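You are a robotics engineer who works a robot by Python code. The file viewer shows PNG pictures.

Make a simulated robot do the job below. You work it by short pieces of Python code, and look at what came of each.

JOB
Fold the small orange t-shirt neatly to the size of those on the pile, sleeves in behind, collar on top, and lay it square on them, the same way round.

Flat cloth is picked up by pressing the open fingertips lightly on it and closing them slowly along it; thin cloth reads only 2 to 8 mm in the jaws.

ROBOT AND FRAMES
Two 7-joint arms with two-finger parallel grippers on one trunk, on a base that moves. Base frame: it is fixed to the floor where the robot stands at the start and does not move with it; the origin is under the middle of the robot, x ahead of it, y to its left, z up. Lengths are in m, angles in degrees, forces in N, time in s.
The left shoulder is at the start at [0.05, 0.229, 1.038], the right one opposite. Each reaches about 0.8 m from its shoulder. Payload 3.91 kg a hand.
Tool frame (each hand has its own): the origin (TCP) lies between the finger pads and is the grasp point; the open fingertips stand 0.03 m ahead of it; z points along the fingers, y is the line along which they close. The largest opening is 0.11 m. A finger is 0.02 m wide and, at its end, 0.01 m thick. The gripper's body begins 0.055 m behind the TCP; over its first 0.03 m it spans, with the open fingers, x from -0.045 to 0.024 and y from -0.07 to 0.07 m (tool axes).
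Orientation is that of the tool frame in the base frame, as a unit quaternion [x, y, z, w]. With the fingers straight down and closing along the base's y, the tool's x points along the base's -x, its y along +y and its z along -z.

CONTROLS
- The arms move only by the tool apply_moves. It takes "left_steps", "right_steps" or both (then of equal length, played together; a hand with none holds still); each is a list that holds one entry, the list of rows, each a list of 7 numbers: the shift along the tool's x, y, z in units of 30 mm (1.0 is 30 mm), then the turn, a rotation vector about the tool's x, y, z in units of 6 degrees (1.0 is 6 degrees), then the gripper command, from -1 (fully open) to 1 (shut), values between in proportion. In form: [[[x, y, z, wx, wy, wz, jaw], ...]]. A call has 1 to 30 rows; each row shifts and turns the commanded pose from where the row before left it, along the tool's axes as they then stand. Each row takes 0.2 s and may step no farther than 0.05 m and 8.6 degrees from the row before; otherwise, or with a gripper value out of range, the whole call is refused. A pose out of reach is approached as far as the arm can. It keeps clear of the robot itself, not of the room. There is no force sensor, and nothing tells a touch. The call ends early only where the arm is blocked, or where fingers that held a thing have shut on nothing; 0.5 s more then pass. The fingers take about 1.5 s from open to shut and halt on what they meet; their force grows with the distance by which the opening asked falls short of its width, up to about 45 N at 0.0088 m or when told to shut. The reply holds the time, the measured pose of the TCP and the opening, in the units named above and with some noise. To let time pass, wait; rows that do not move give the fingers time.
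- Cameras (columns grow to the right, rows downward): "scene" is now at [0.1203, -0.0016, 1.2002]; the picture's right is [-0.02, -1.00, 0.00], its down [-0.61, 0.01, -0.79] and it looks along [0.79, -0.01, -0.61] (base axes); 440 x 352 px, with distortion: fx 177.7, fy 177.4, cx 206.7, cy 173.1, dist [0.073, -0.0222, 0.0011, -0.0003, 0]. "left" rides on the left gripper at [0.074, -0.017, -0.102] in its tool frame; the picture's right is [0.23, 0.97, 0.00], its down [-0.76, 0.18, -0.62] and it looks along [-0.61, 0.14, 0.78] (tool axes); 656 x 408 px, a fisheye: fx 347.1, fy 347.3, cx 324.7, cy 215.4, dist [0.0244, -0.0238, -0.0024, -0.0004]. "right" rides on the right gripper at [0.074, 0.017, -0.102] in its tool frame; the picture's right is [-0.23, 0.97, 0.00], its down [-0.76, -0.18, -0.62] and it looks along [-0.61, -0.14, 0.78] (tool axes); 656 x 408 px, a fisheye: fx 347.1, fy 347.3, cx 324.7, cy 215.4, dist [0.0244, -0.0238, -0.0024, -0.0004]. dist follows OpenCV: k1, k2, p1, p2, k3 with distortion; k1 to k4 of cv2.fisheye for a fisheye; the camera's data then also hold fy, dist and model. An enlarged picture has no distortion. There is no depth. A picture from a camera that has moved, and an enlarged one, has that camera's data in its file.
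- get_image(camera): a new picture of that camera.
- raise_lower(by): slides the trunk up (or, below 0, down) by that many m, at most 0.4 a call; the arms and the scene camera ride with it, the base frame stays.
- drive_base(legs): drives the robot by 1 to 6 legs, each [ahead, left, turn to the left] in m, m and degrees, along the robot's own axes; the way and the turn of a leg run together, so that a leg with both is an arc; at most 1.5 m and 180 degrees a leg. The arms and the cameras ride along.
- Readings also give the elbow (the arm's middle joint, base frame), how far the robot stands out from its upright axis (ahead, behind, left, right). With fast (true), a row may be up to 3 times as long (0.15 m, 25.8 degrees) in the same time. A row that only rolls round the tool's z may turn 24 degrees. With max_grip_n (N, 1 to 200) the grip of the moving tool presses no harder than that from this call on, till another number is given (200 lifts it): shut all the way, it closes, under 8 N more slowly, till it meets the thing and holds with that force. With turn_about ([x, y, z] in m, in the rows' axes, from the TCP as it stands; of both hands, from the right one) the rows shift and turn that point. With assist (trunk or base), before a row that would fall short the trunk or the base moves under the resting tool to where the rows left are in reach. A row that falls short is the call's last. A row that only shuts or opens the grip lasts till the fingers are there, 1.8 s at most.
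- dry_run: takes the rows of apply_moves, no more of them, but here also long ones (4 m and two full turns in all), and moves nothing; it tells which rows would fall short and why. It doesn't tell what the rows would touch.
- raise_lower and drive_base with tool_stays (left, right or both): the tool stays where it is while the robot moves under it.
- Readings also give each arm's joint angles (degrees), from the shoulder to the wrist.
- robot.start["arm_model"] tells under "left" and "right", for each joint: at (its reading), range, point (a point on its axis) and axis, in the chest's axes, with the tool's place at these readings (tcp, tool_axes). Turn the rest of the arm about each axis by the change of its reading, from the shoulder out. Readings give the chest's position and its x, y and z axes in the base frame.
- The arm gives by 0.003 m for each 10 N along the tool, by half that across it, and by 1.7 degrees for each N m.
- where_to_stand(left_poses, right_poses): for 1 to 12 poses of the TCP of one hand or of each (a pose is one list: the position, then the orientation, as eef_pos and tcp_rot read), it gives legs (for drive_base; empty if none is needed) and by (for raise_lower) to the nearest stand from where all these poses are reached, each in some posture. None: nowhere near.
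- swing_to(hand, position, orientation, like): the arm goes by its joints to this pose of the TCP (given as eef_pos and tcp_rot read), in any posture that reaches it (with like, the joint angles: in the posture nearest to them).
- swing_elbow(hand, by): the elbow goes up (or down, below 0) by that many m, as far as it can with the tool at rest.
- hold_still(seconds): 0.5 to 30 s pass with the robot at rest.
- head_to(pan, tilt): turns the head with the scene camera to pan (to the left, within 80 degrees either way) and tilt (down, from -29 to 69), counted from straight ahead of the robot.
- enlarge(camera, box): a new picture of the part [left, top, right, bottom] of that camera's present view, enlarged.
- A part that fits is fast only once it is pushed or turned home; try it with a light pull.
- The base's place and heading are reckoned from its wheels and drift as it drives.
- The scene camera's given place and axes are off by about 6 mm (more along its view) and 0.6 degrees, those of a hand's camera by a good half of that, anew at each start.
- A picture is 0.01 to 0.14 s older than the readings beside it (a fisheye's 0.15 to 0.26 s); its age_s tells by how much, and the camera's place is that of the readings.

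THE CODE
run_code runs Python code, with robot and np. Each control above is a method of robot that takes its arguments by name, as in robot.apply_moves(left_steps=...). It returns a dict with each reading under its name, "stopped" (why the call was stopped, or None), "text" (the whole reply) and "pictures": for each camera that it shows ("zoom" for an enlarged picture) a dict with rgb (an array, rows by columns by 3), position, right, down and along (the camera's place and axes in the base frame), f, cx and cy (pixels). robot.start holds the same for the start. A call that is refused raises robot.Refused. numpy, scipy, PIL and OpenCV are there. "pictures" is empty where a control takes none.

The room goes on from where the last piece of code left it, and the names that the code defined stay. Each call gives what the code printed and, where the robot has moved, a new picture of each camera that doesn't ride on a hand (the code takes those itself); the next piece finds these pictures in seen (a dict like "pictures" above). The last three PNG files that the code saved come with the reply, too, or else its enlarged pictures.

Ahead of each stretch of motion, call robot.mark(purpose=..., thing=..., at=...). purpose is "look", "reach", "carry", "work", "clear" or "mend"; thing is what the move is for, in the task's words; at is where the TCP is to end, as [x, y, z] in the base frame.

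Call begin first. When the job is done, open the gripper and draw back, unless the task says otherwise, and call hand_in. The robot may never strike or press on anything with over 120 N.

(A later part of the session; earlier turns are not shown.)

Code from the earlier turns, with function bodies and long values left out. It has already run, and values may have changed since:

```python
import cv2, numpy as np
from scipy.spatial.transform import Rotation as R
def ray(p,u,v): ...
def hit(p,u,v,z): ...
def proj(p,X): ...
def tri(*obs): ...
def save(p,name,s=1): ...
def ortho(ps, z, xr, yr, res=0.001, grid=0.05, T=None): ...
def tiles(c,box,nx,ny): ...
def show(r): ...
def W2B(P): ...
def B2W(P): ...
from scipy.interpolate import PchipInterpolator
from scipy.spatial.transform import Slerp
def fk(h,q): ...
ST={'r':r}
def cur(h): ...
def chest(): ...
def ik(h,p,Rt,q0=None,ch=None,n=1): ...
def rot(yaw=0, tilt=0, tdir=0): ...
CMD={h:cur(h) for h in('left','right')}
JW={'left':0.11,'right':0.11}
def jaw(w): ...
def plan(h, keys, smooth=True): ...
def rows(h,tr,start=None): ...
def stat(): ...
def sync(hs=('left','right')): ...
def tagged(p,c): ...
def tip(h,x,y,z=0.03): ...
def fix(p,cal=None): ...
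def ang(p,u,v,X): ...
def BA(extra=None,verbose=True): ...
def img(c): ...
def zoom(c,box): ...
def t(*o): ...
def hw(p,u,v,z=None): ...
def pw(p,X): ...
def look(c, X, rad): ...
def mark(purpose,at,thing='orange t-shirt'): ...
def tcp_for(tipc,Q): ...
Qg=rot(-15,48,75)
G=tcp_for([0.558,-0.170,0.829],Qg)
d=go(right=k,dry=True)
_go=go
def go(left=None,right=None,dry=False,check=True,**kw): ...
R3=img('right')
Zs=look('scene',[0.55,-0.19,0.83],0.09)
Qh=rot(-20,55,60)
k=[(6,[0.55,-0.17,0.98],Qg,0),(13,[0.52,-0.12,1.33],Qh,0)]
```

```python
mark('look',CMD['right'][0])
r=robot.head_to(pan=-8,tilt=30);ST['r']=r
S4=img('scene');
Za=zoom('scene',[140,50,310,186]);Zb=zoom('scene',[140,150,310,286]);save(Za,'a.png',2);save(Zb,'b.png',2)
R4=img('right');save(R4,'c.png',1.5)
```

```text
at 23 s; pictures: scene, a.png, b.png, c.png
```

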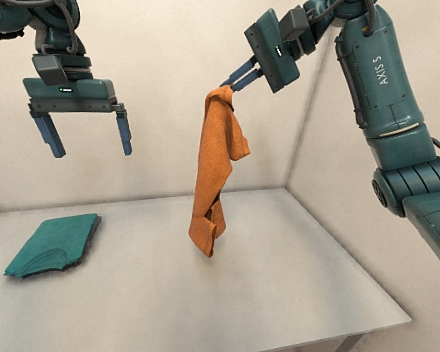

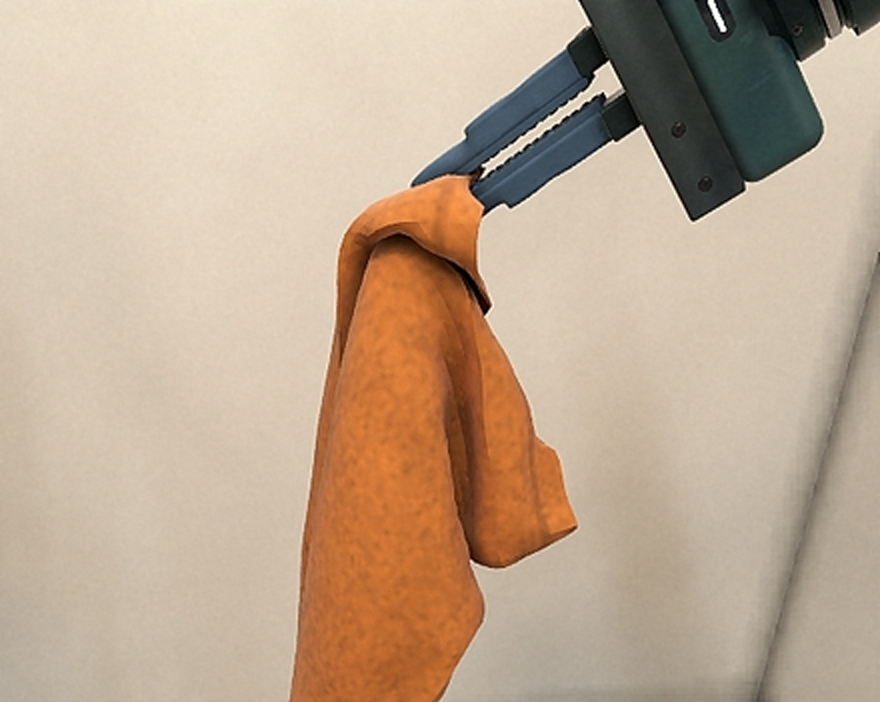

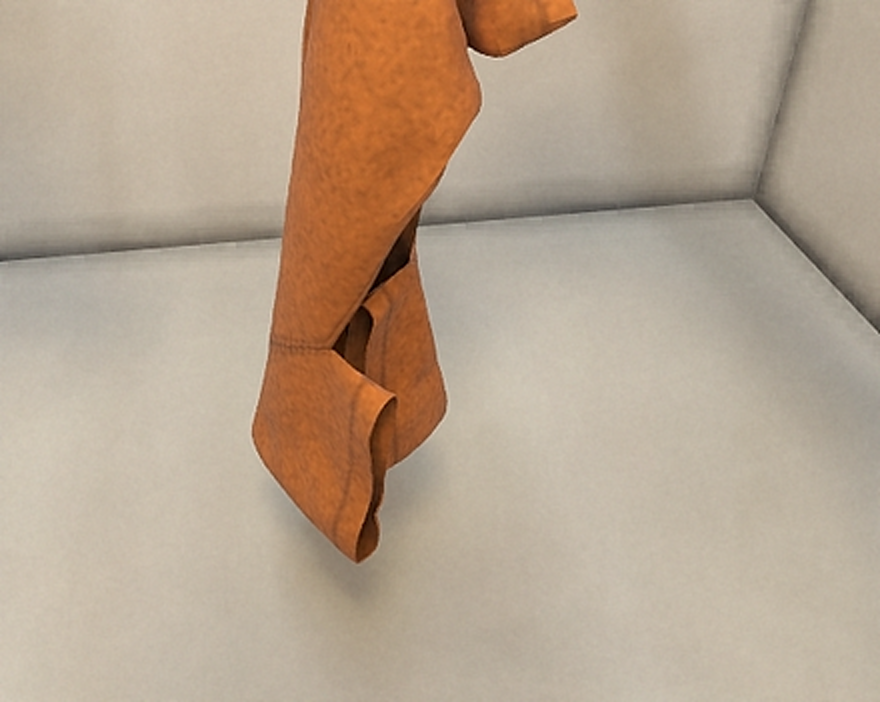

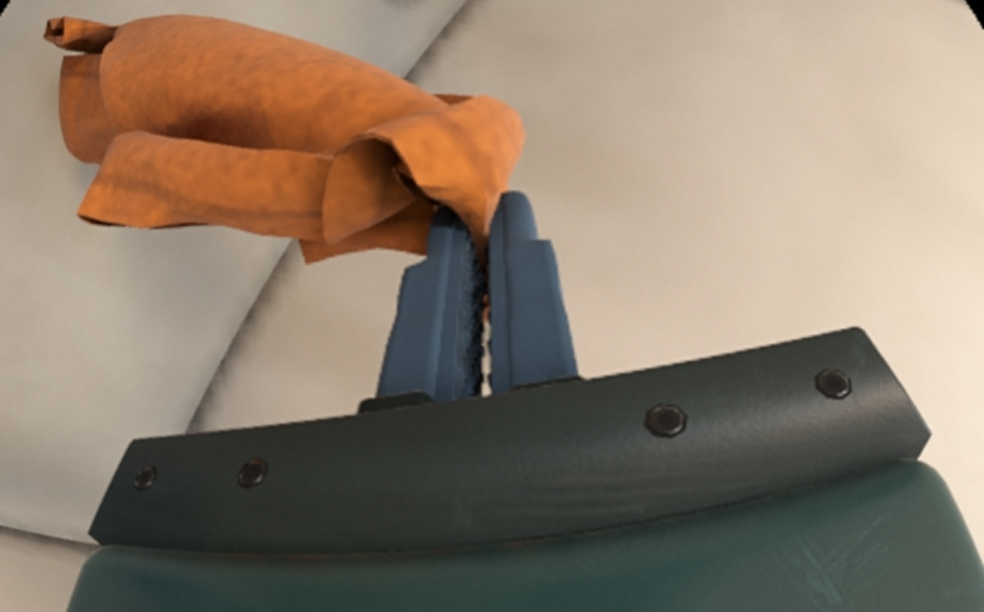

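```python
L4=img('left');save(L4,'a.png',1.5)
ZS4=look('scene',[0.52,-0.11,0.86],0.11);save(ZS4,'b.png',2.2)
ZL4=look('left',[0.52,-0.11,0.88],0.14);save(ZL4,'c.png',1.5)
```

```text
at 23 s; pictures: a.png, b.png, c.png
```

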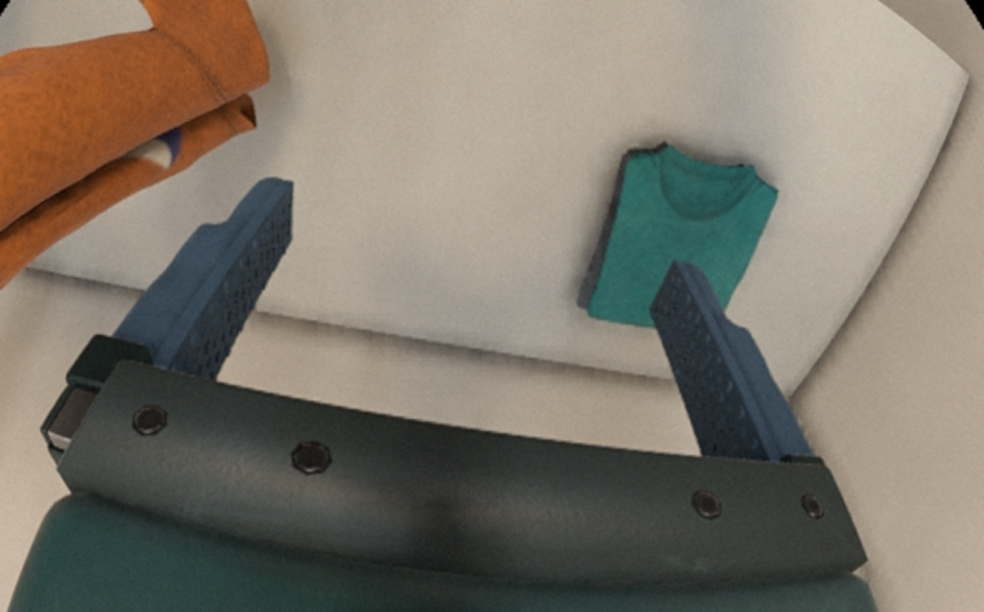

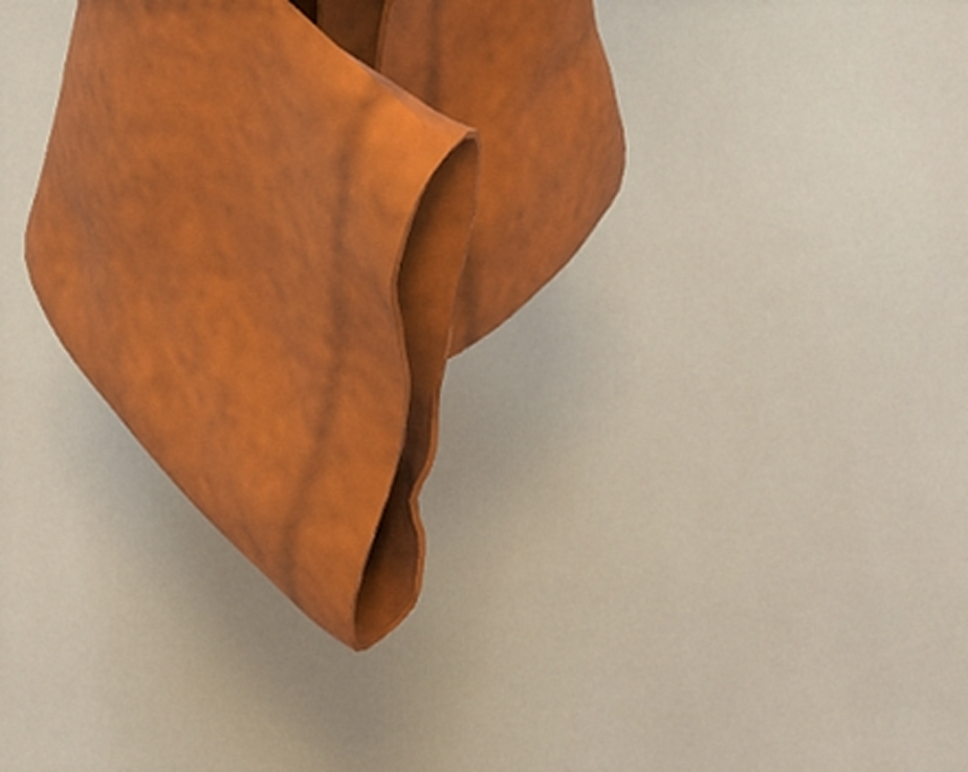

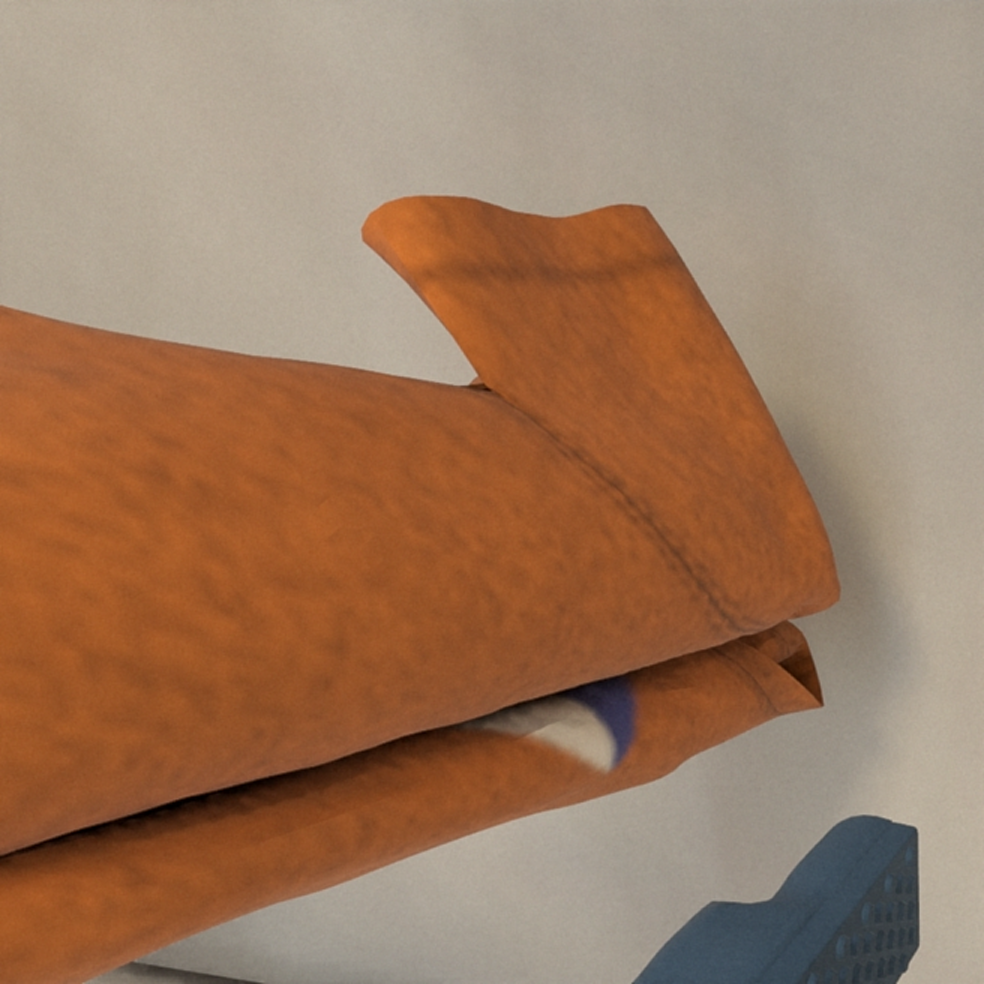

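```python
ZS5=look('scene',[0.5,-0.15,1.22],0.11);save(ZS5,'a.png',2.2)
ZR5=zoom('right',[20,0,240,200]);save(ZR5,'b.png',1.6)
ZR6=zoom('right',[180,40,370,220]);save(ZR6,'c.png',1.6)
```

```text
at 23 s; pictures: a.png, b.png, c.png
```

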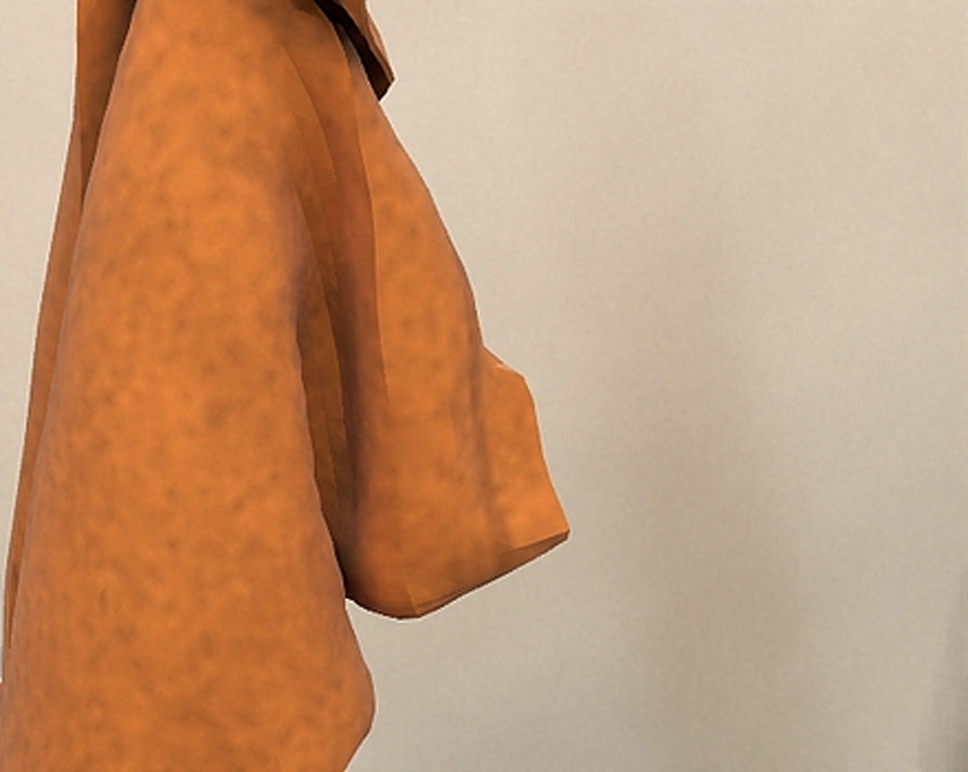

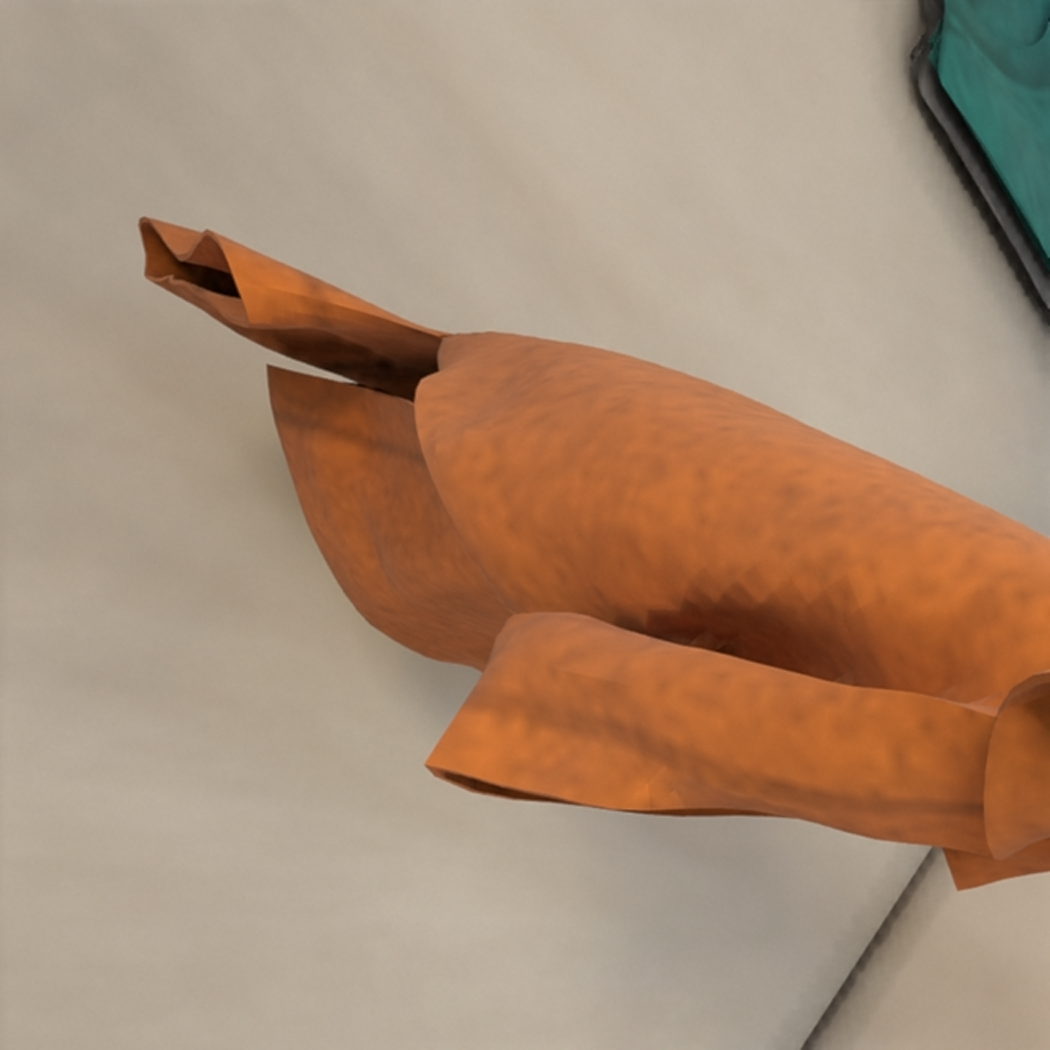

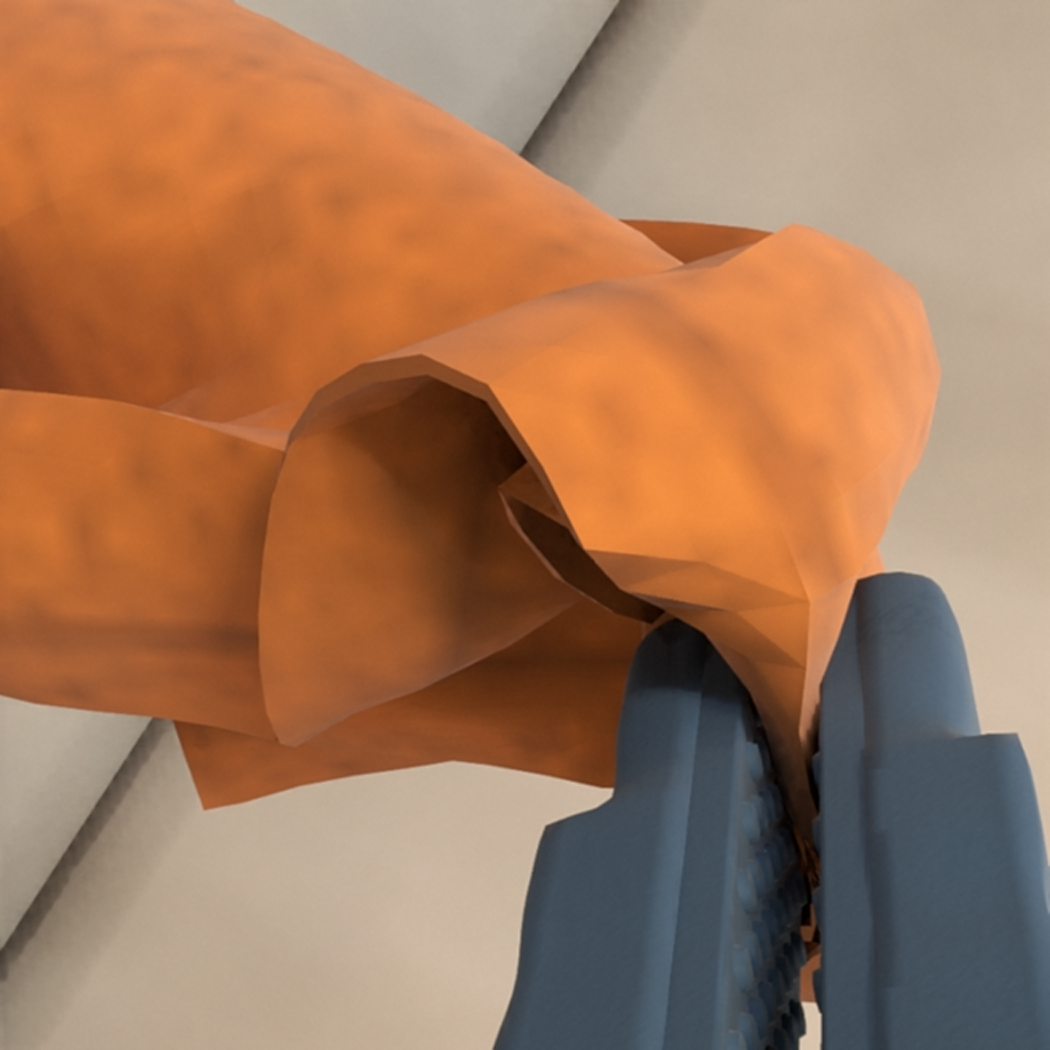

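```python
HC=t((ZS5,568/2.2,533/2.2),(ZR5,427/1.6,767/1.6))
t((ZS5,524/2.2,376/2.2),(ZR5,652/1.6,809/1.6))
t((ZS5,405/2.2,618/2.2),(ZR5,515/1.6,615/1.6))
print('near sleeve top, bottom corner')
t((ZS4,360/2.2,650/2.2),(ZL4,645/1.5,207/1.5),(ZR5,143/1.6,218/1.6))
t((ZS4,474/2.2,130/2.2),(ZL4,362/1.5,232/1.5),(ZR5,248/1.6,325/1.6))
t((ZS4,26/2.2,255/2.2),(ZL4,838/1.5,590/1.5))
print('far corner ray')
for z in(1.3,1.25,1.2,1.15):print(hw(ZR6,205/1.6,808/1.6,z))
print(cur('right')[0]+0.03*cur('right')[1][:,2])
```

```text
[ 0.4744 -0.1594  1.1979] [0.0006 0.0006]
[ 0.491  -0.1493  1.2272] [0.0032 0.0032]
[ 0.4749 -0.1268  1.18  ] [0.0004 0.0004]
near sleeve top, bottom corner
[ 0.4228 -0.0631  0.9258] [0.0026 0.0013 0.0024]
[ 0.4424 -0.0841  1.019 ] [0.0005 0.0005 0.0001]
[ 0.5247 -0.0157  0.911 ] [0.0004 0.0004]
far corner ray
[ 0.4962 -0.1376  1.3   ]
[ 0.5387 -0.1285  1.25  ]
[ 0.5813 -0.1194  1.2   ]
[ 0.6238 -0.1103  1.15  ]
[ 0.5328 -0.0997  1.3135]
at 23 s; pictures: none, as the robot has not moved
```

```python
def qs(h,tr,ch=None):
    q=np.array(ST['r'][h+'_joint angles'],float)
    for i,(P,Q,w) in enumerate(tr):
        q,e=ik(h,P,Q,q,ch)
        if i%3==2 or i==len(tr)-1:print(i+1,P,q.round(0),round(e[0],3),round(e[1],1))
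k=[(9,[0.64,-0.19,1.21],rot(15,38,20),0),(8,[0.55,-0.08,0.99],rot(35,22,-5),0),(8,[0.39,0.06,0.835],rot(42,20,-43),0)]
go(right=k,dry=True);qs('right',plan('right',k))
```

```text
right 25 rows; max step 0.039 6.3
every row is in reach
3 [ 0.5862 -0.1637  1.3032] [  94.   28.  -39.   70.  -97.   95. -132.] 0.0 0.0
6 [ 0.6265 -0.1846  1.2613] [  94.   28.  -47.   65. -105.   93. -151.] 0.0 0.0
9 [ 0.64 -0.19  1.21] [  90.   30.  -54.   73. -113.   88. -159.] 0.0 0.0
12 [ 0.6216 -0.166   1.1352] [  85.   30.  -59.   80. -116.   90. -161.] 0.0 0.0
15 [ 0.5803 -0.1145  1.0432] [  79.   27.  -67.   88. -121.   91. -156.] 0.0 0.0
18 [ 0.5348 -0.0643  0.9676] [  74.   21.  -75.   91. -126.   94. -151.] 0.0 0.0
21 [ 0.48   -0.014   0.9051] [  69.   12.  -82.   92. -130.   97. -143.] 0.0 0.0
24 [0.414  0.0408 0.8509] [  63.    1.  -88.   88. -133.  101. -136.] 0.0 0.0
25 [0.39  0.06  0.835] [  61.   -3.  -91.   86. -134.  102. -134.] 0.0 0.0
at 23 s; pictures: scene
```

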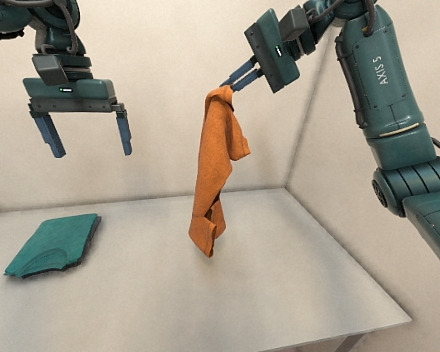

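```python
mark('work',[0.39,0.06,0.835])
r=go(right=k)
r=robot.head_to(pan=0,tilt=48);ST['r']=r
ZS=look('scene',[0.53,-0.05,0.8],0.27);save(ZS,'a.png',2.2)
L5=img('left');save(L5,'b.png',1.5)
R5=img('right');save(R5,'c.png',1.5)
```

```text
left [0.4854 0.158  1.23  ] err [-0.0001 -0.0004  0.0003] 0.2 w 0.1099 q [133.8, 26.5, -114.9, 76.3, -52.0, 97.4, -135.9]
right [0.3915 0.0605 0.8369] err [0.0015 0.0005 0.0019] 0.2 w 0.0041 q [64.8, -2.8, -93.9, 85.7, -129.5, 99.3, -132.3]
t 28.4 chest [-0.0011 -0.0008  1.1785] stopped None out [0.54, 0.3, 0.42, 0.3]
at 30 s; pictures: scene, a.png, b.png, c.png
```

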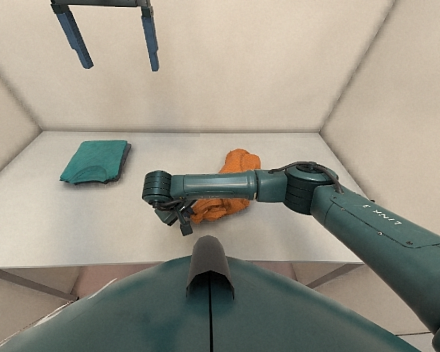

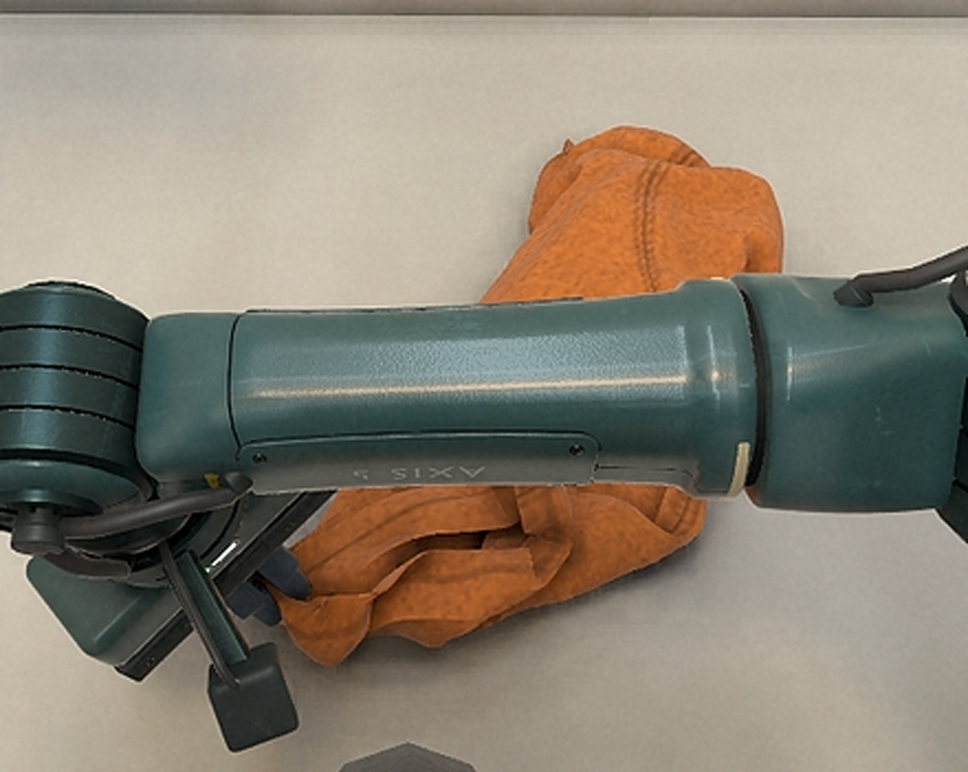

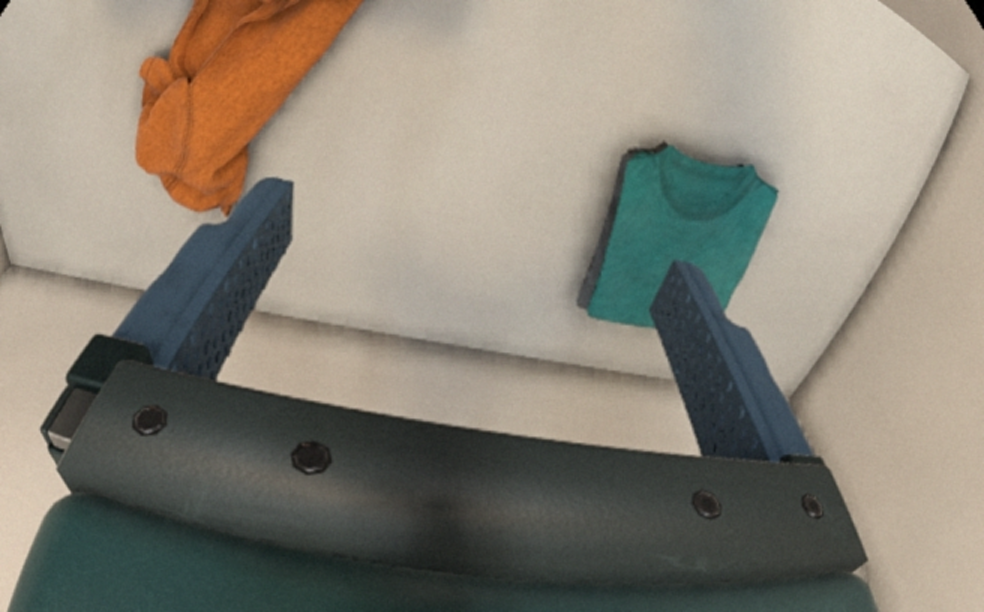

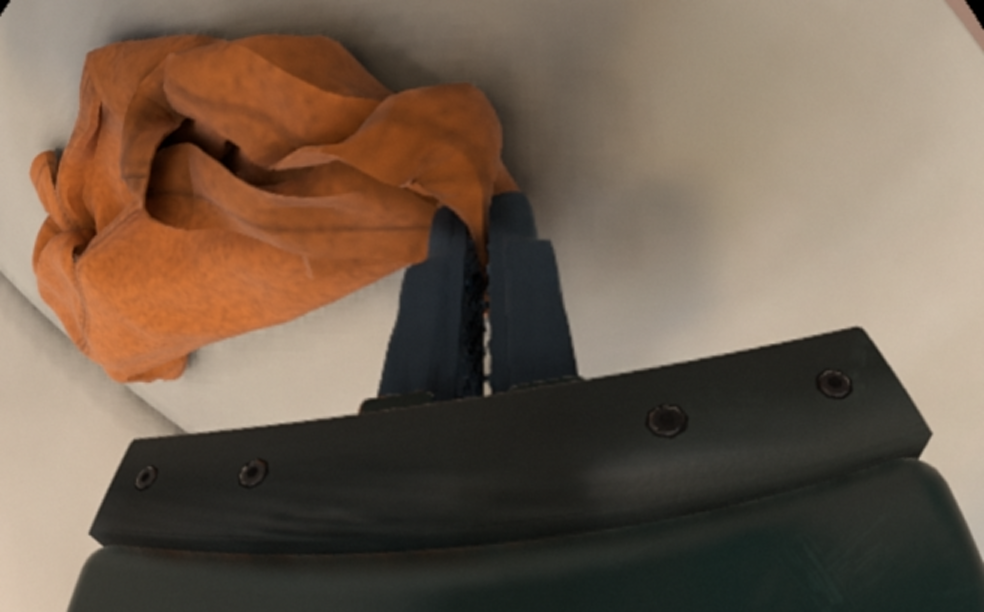

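```python
P,Q=CMD['right']
kr=[(3,P-0.005*Q[:,2],Q,0.035),(4,P+np.array([-0.025,0.025,0.06]),Q,0.05),(11,[0.38,-0.24,1.02],rot(15,10,90),0.06)]
kl=[(7,None,None,None),(11,[0.44,0.2,1.04],rot(-15,10,-90),0.06)]
mark('clear',[0.38,-0.24,1.02])
r=go(left=kl,right=kr)
ZS=look('scene',[0.53,-0.05,0.8],0.24);save(ZS,'a.png',2.2)
ZL=look('left',[0.5,-0.04,0.8],0.2);save(ZL,'b.png',1.5)
ZR=look('right',[0.48,-0.04,0.8],0.16);save(ZR,'c.png',1.5)
```

```text
Traceback (most recent call last):
  File "code25", line 6, in <module>
    r=go(left=kl,right=kr)
  File "code17", line 10, in go
    return _go(left=left,right=right,dry=dry,**kw)
  File "code9", line 78, in go
    r=robot.apply_moves(**{h+'_steps':[rs[h][i:i+30]] for h in rs},**kw);ST['r']=r
Refused: row 17 steps farther than a row can; nothing moved
at 30 s; pictures: scene
```

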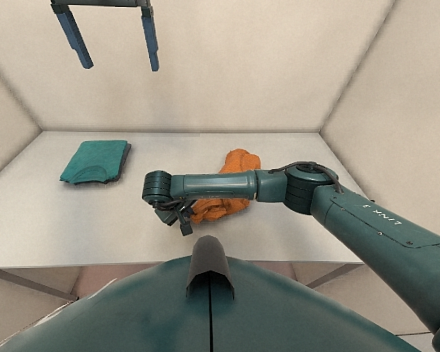

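```python
from scipy.interpolate import CubicHermiteSpline
def plan(h,keys,smooth=True):
    p,Q=CMD[h];w=JW[h];ts=[0];Ps=[np.array(p)];Qs=[Q];ws=[w]
    for n,pp,QQ,ww in keys:
        ts.append(ts[-1]+n);Ps.append(Ps[-1] if pp is None else np.array(pp,float));Qs.append(Qs[-1] if QQ is None else QQ);ws.append(ws[-1] if ww is None else ww)
    T=np.arange(1,ts[-1]+1);Ps=np.array(Ps)
    if smooth:
        dv=PchipInterpolator(ts,Ps).derivative()(ts) if len(ts)>2 else np.zeros_like(Ps)
        dv[0]=0.5*(Ps[1]-Ps[0])/ts[1];dv[-1]=0.3*(Ps[-1]-Ps[-2])/(ts[-1]-ts[-2])
        P=CubicHermiteSpline(ts,Ps,dv)(T)
    else:P=np.stack([np.interp(T,ts,Ps[:,i]) for i in range(3)],1)
    Qi=Slerp(ts,R.from_matrix(np.array(Qs)))(T).as_matrix();wi=np.interp(T,ts,ws)
    return list(zip(P,Qi,wi))
r=go(left=kl,right=kr)
ZS=look('scene',[0.53,-0.05,0.8],0.24);save(ZS,'a.png',2.2)
ZL=look('left',[0.5,-0.04,0.8],0.2);save(ZL,'b.png',1.5)
ZR=look('right',[0.48,-0.04,0.8],0.16);save(ZR,'c.png',1.5)
```

```text
left [0.4396 0.2005 1.0396] err [-0.0004  0.0005 -0.0004] 0.3 w 0.06 q [120.2, 49.4, -119.7, 107.2, -66.2, 71.5, -145.7]
right [ 0.3795 -0.24    1.0214] err [-0.0005 -0.      0.0014] 0.5 w 0.0592 q [81.2, 65.9, -73.6, 121.3, -83.1, 90.4, -139.1]
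t 33.9 chest [-0.0006 -0.0008  1.1775] stopped None out [0.49, 0.3, 0.52, 0.57]
at 34 s; pictures: scene, a.png, b.png, c.png
```

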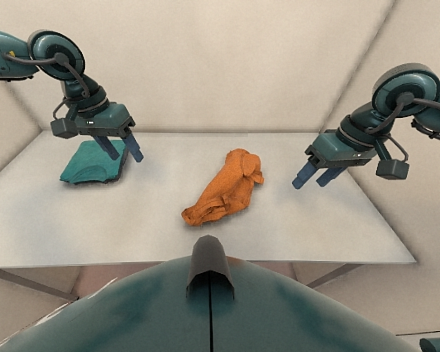

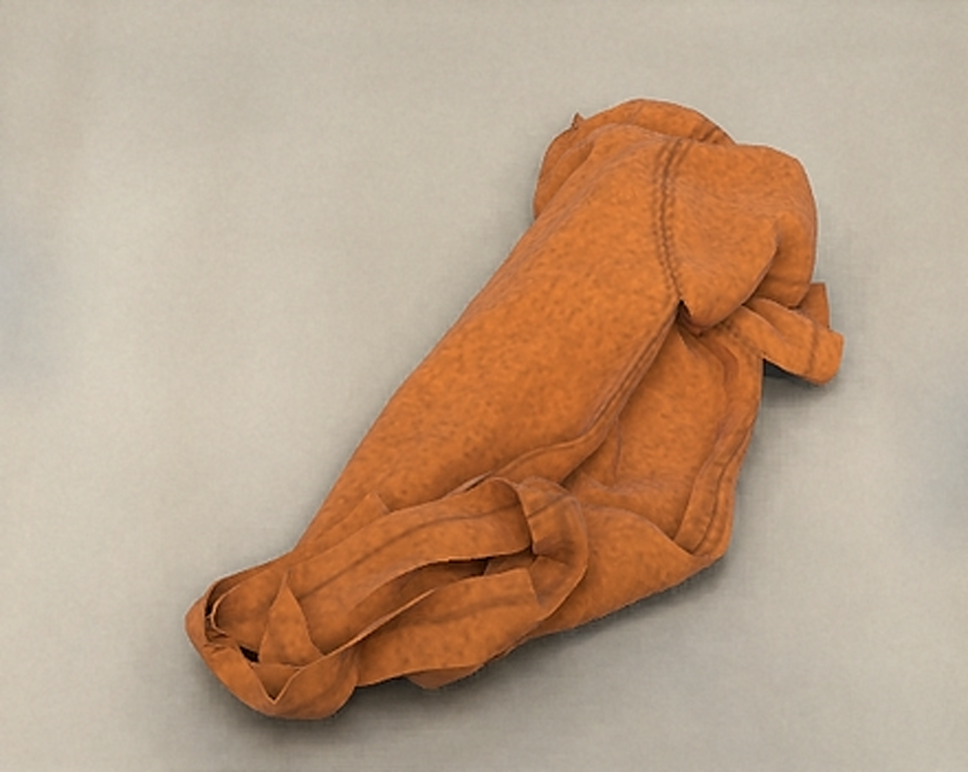

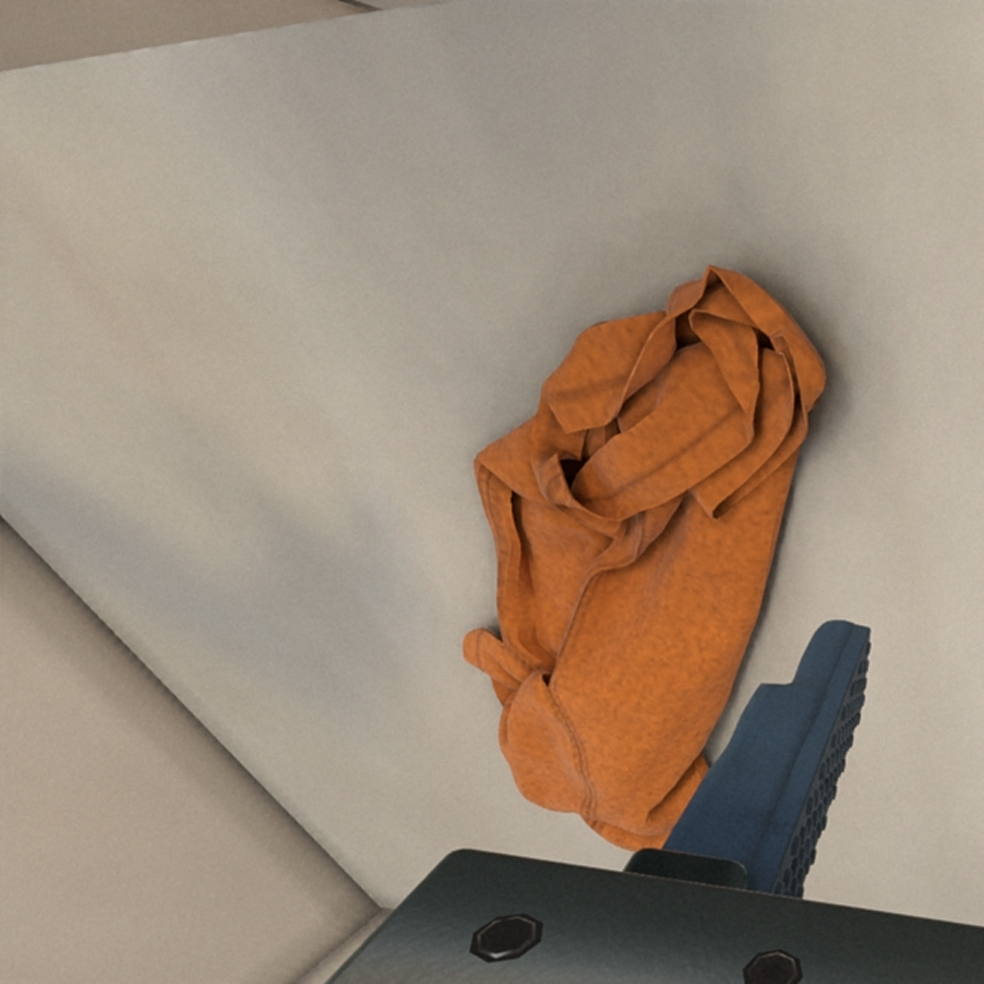

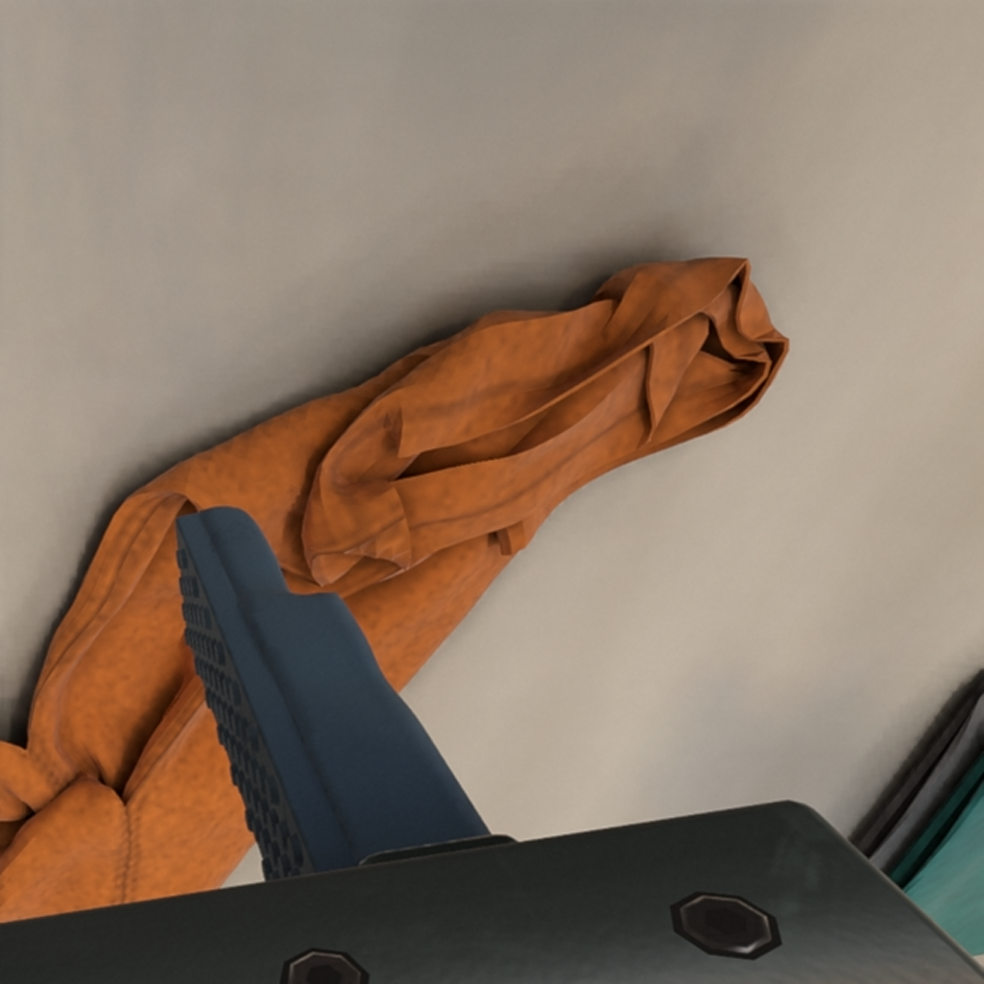

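```python
c=hw(ZS,430/2.2,580/2.2,0.82);print(c)
ZS6=look('scene',c,0.115);save(ZS6,'a.png',2.5)
ZL6=look('left',c,0.095);save(ZL6,'b.png',1.7)
ZR6=look('right',c,0.095);save(ZR6,'c.png',1.7)
```

```text
[ 0.4167 -0.0192  0.82  ]
at 34 s; pictures: a.png, b.png, c.png
```

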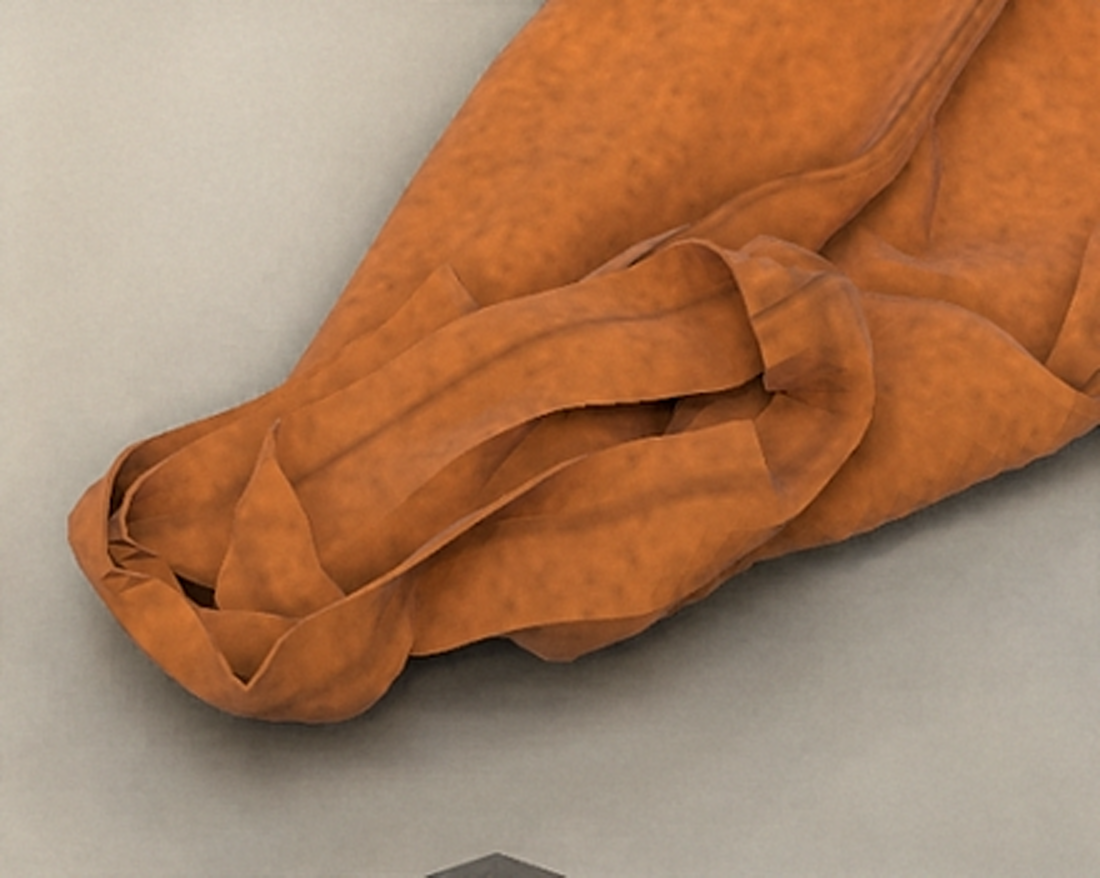

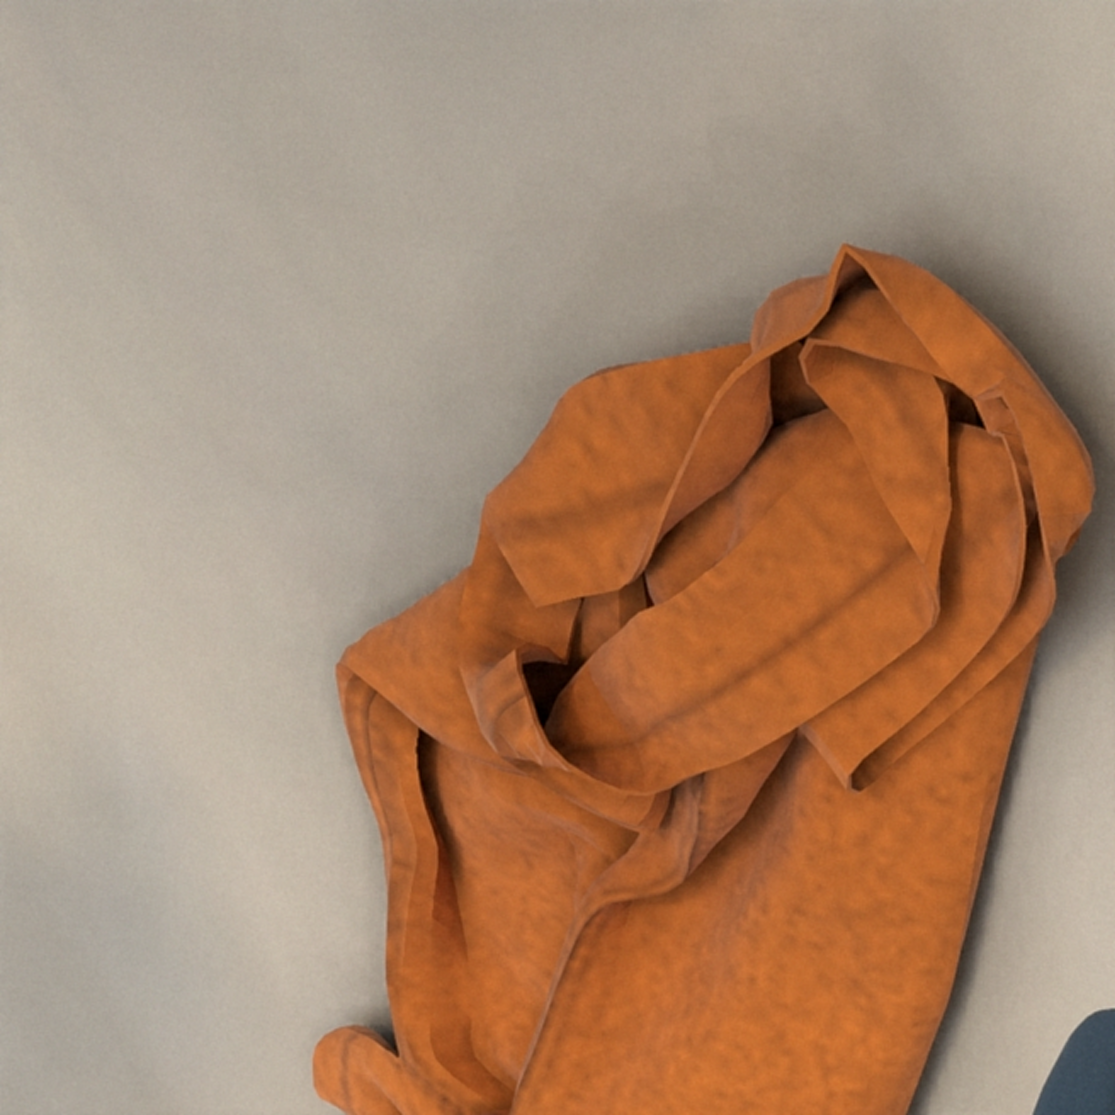

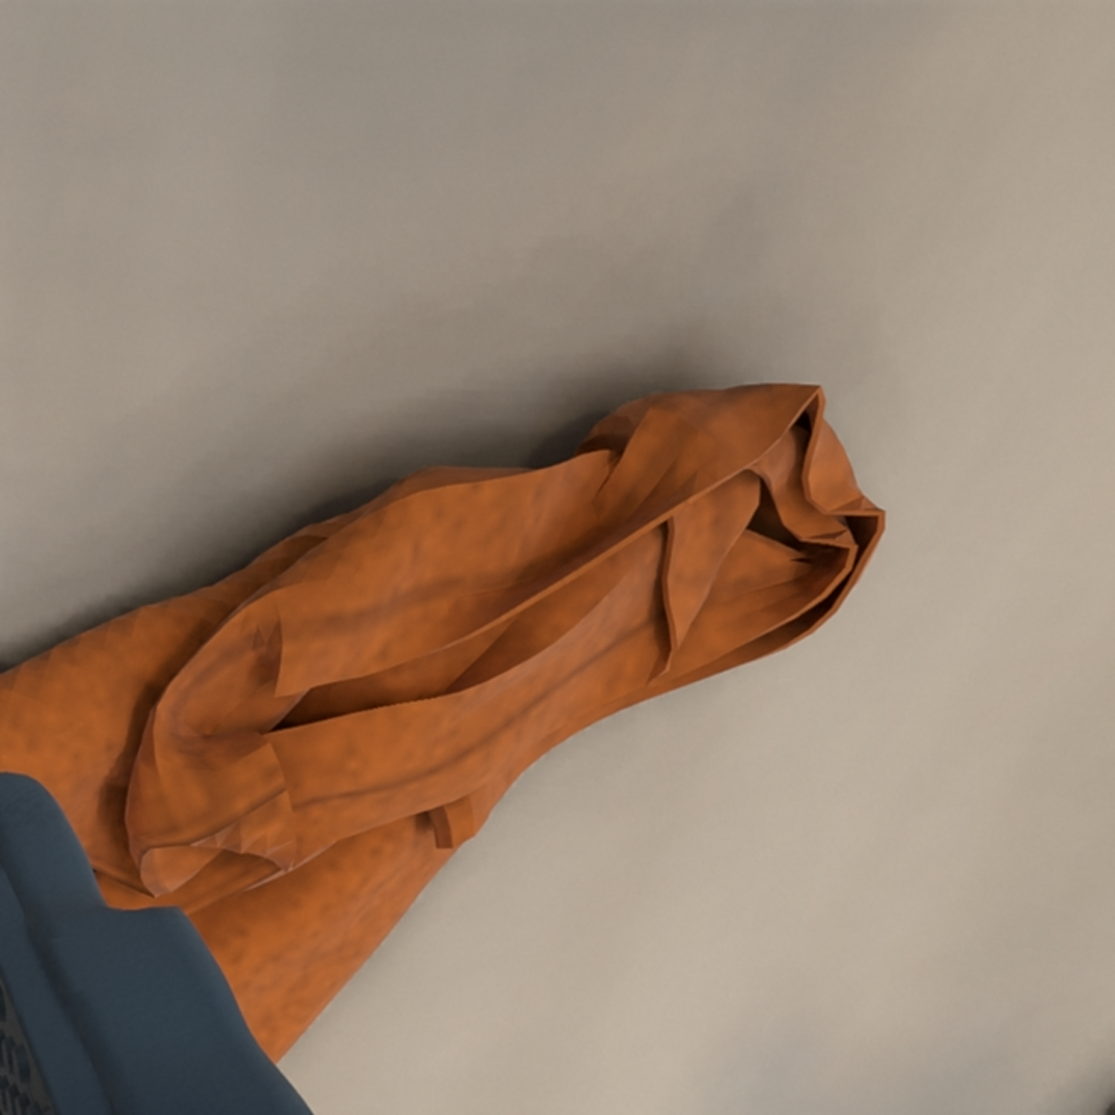

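```python
print('left corner');CL=t((ZS6,447/2.5,266/2.5),(ZL6,852/1.7,788/1.7),(ZR6,440/1.7,848/1.7))
t((ZS6,478/2.5,306/2.5),(ZL6,803/1.7,727/1.7))
print('left layers near fold');t((ZS6,125/2.5,445/2.5),(ZL6,1052/1.7,560/1.7))
print('right end');t((ZS6,765/2.5,385/2.5),(ZL6,517/1.7,650/1.7),(ZR6,270/1.7,740/1.7))
t((ZS6,730/2.5,255/2.5),(ZL6,548/1.7,755/1.7),(ZR6,288/1.7,868/1.7))
t((ZS6,760/2.5,237/2.5),(ZR6,155/1.7,895/1.7))
t((ZS6,752/2.5,421/2.5),(ZL6,537/1.7,606/1.7),(ZR6,277/1.7,694/1.7))
t((ZS6,246/2.5,684/2.5),(ZL6,845/1.7,246/1.7),(ZR6,820/1.7,387/1.7))
t((ZS6,277/2.5,420/2.5),(ZL6,937/1.7,620/1.7))
c2=hw(ZS6,780/2.5,290/2.5,0.825)
Za=look('scene',c2,0.05);save(Za,'a.png',2.2)
Zb=look('left',c2,0.04);save(Zb,'b.png',1.4)
Zc=look('right',c2,0.04);save(Zc,'c.png',1.4)
```

```text
left corner
[0.461  0.0046 0.8168] [0.0012 0.0024 0.0012]
[ 0.4464 -0.0014  0.8209] [0.0028 0.0028]
left layers near fold
[0.4122 0.0696 0.8219] [0.0021 0.0021]
right end
[ 0.4267 -0.0602  0.8287] [0.001  0.0007 0.0012]
[ 0.4492 -0.0538  0.8408] [0.0004 0.0036 0.0034]
[ 0.4749 -0.0647  0.8102] [0.0005 0.0005]
[ 0.4198 -0.0572  0.8223] [0.0019 0.0018 0.0004]
[0.3595 0.0421 0.8253] [0.002  0.0018 0.0003]
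[0.423  0.0387 0.8172] [0.0005 0.0005]
at 34 s; pictures: a.png, b.png, c.png
```

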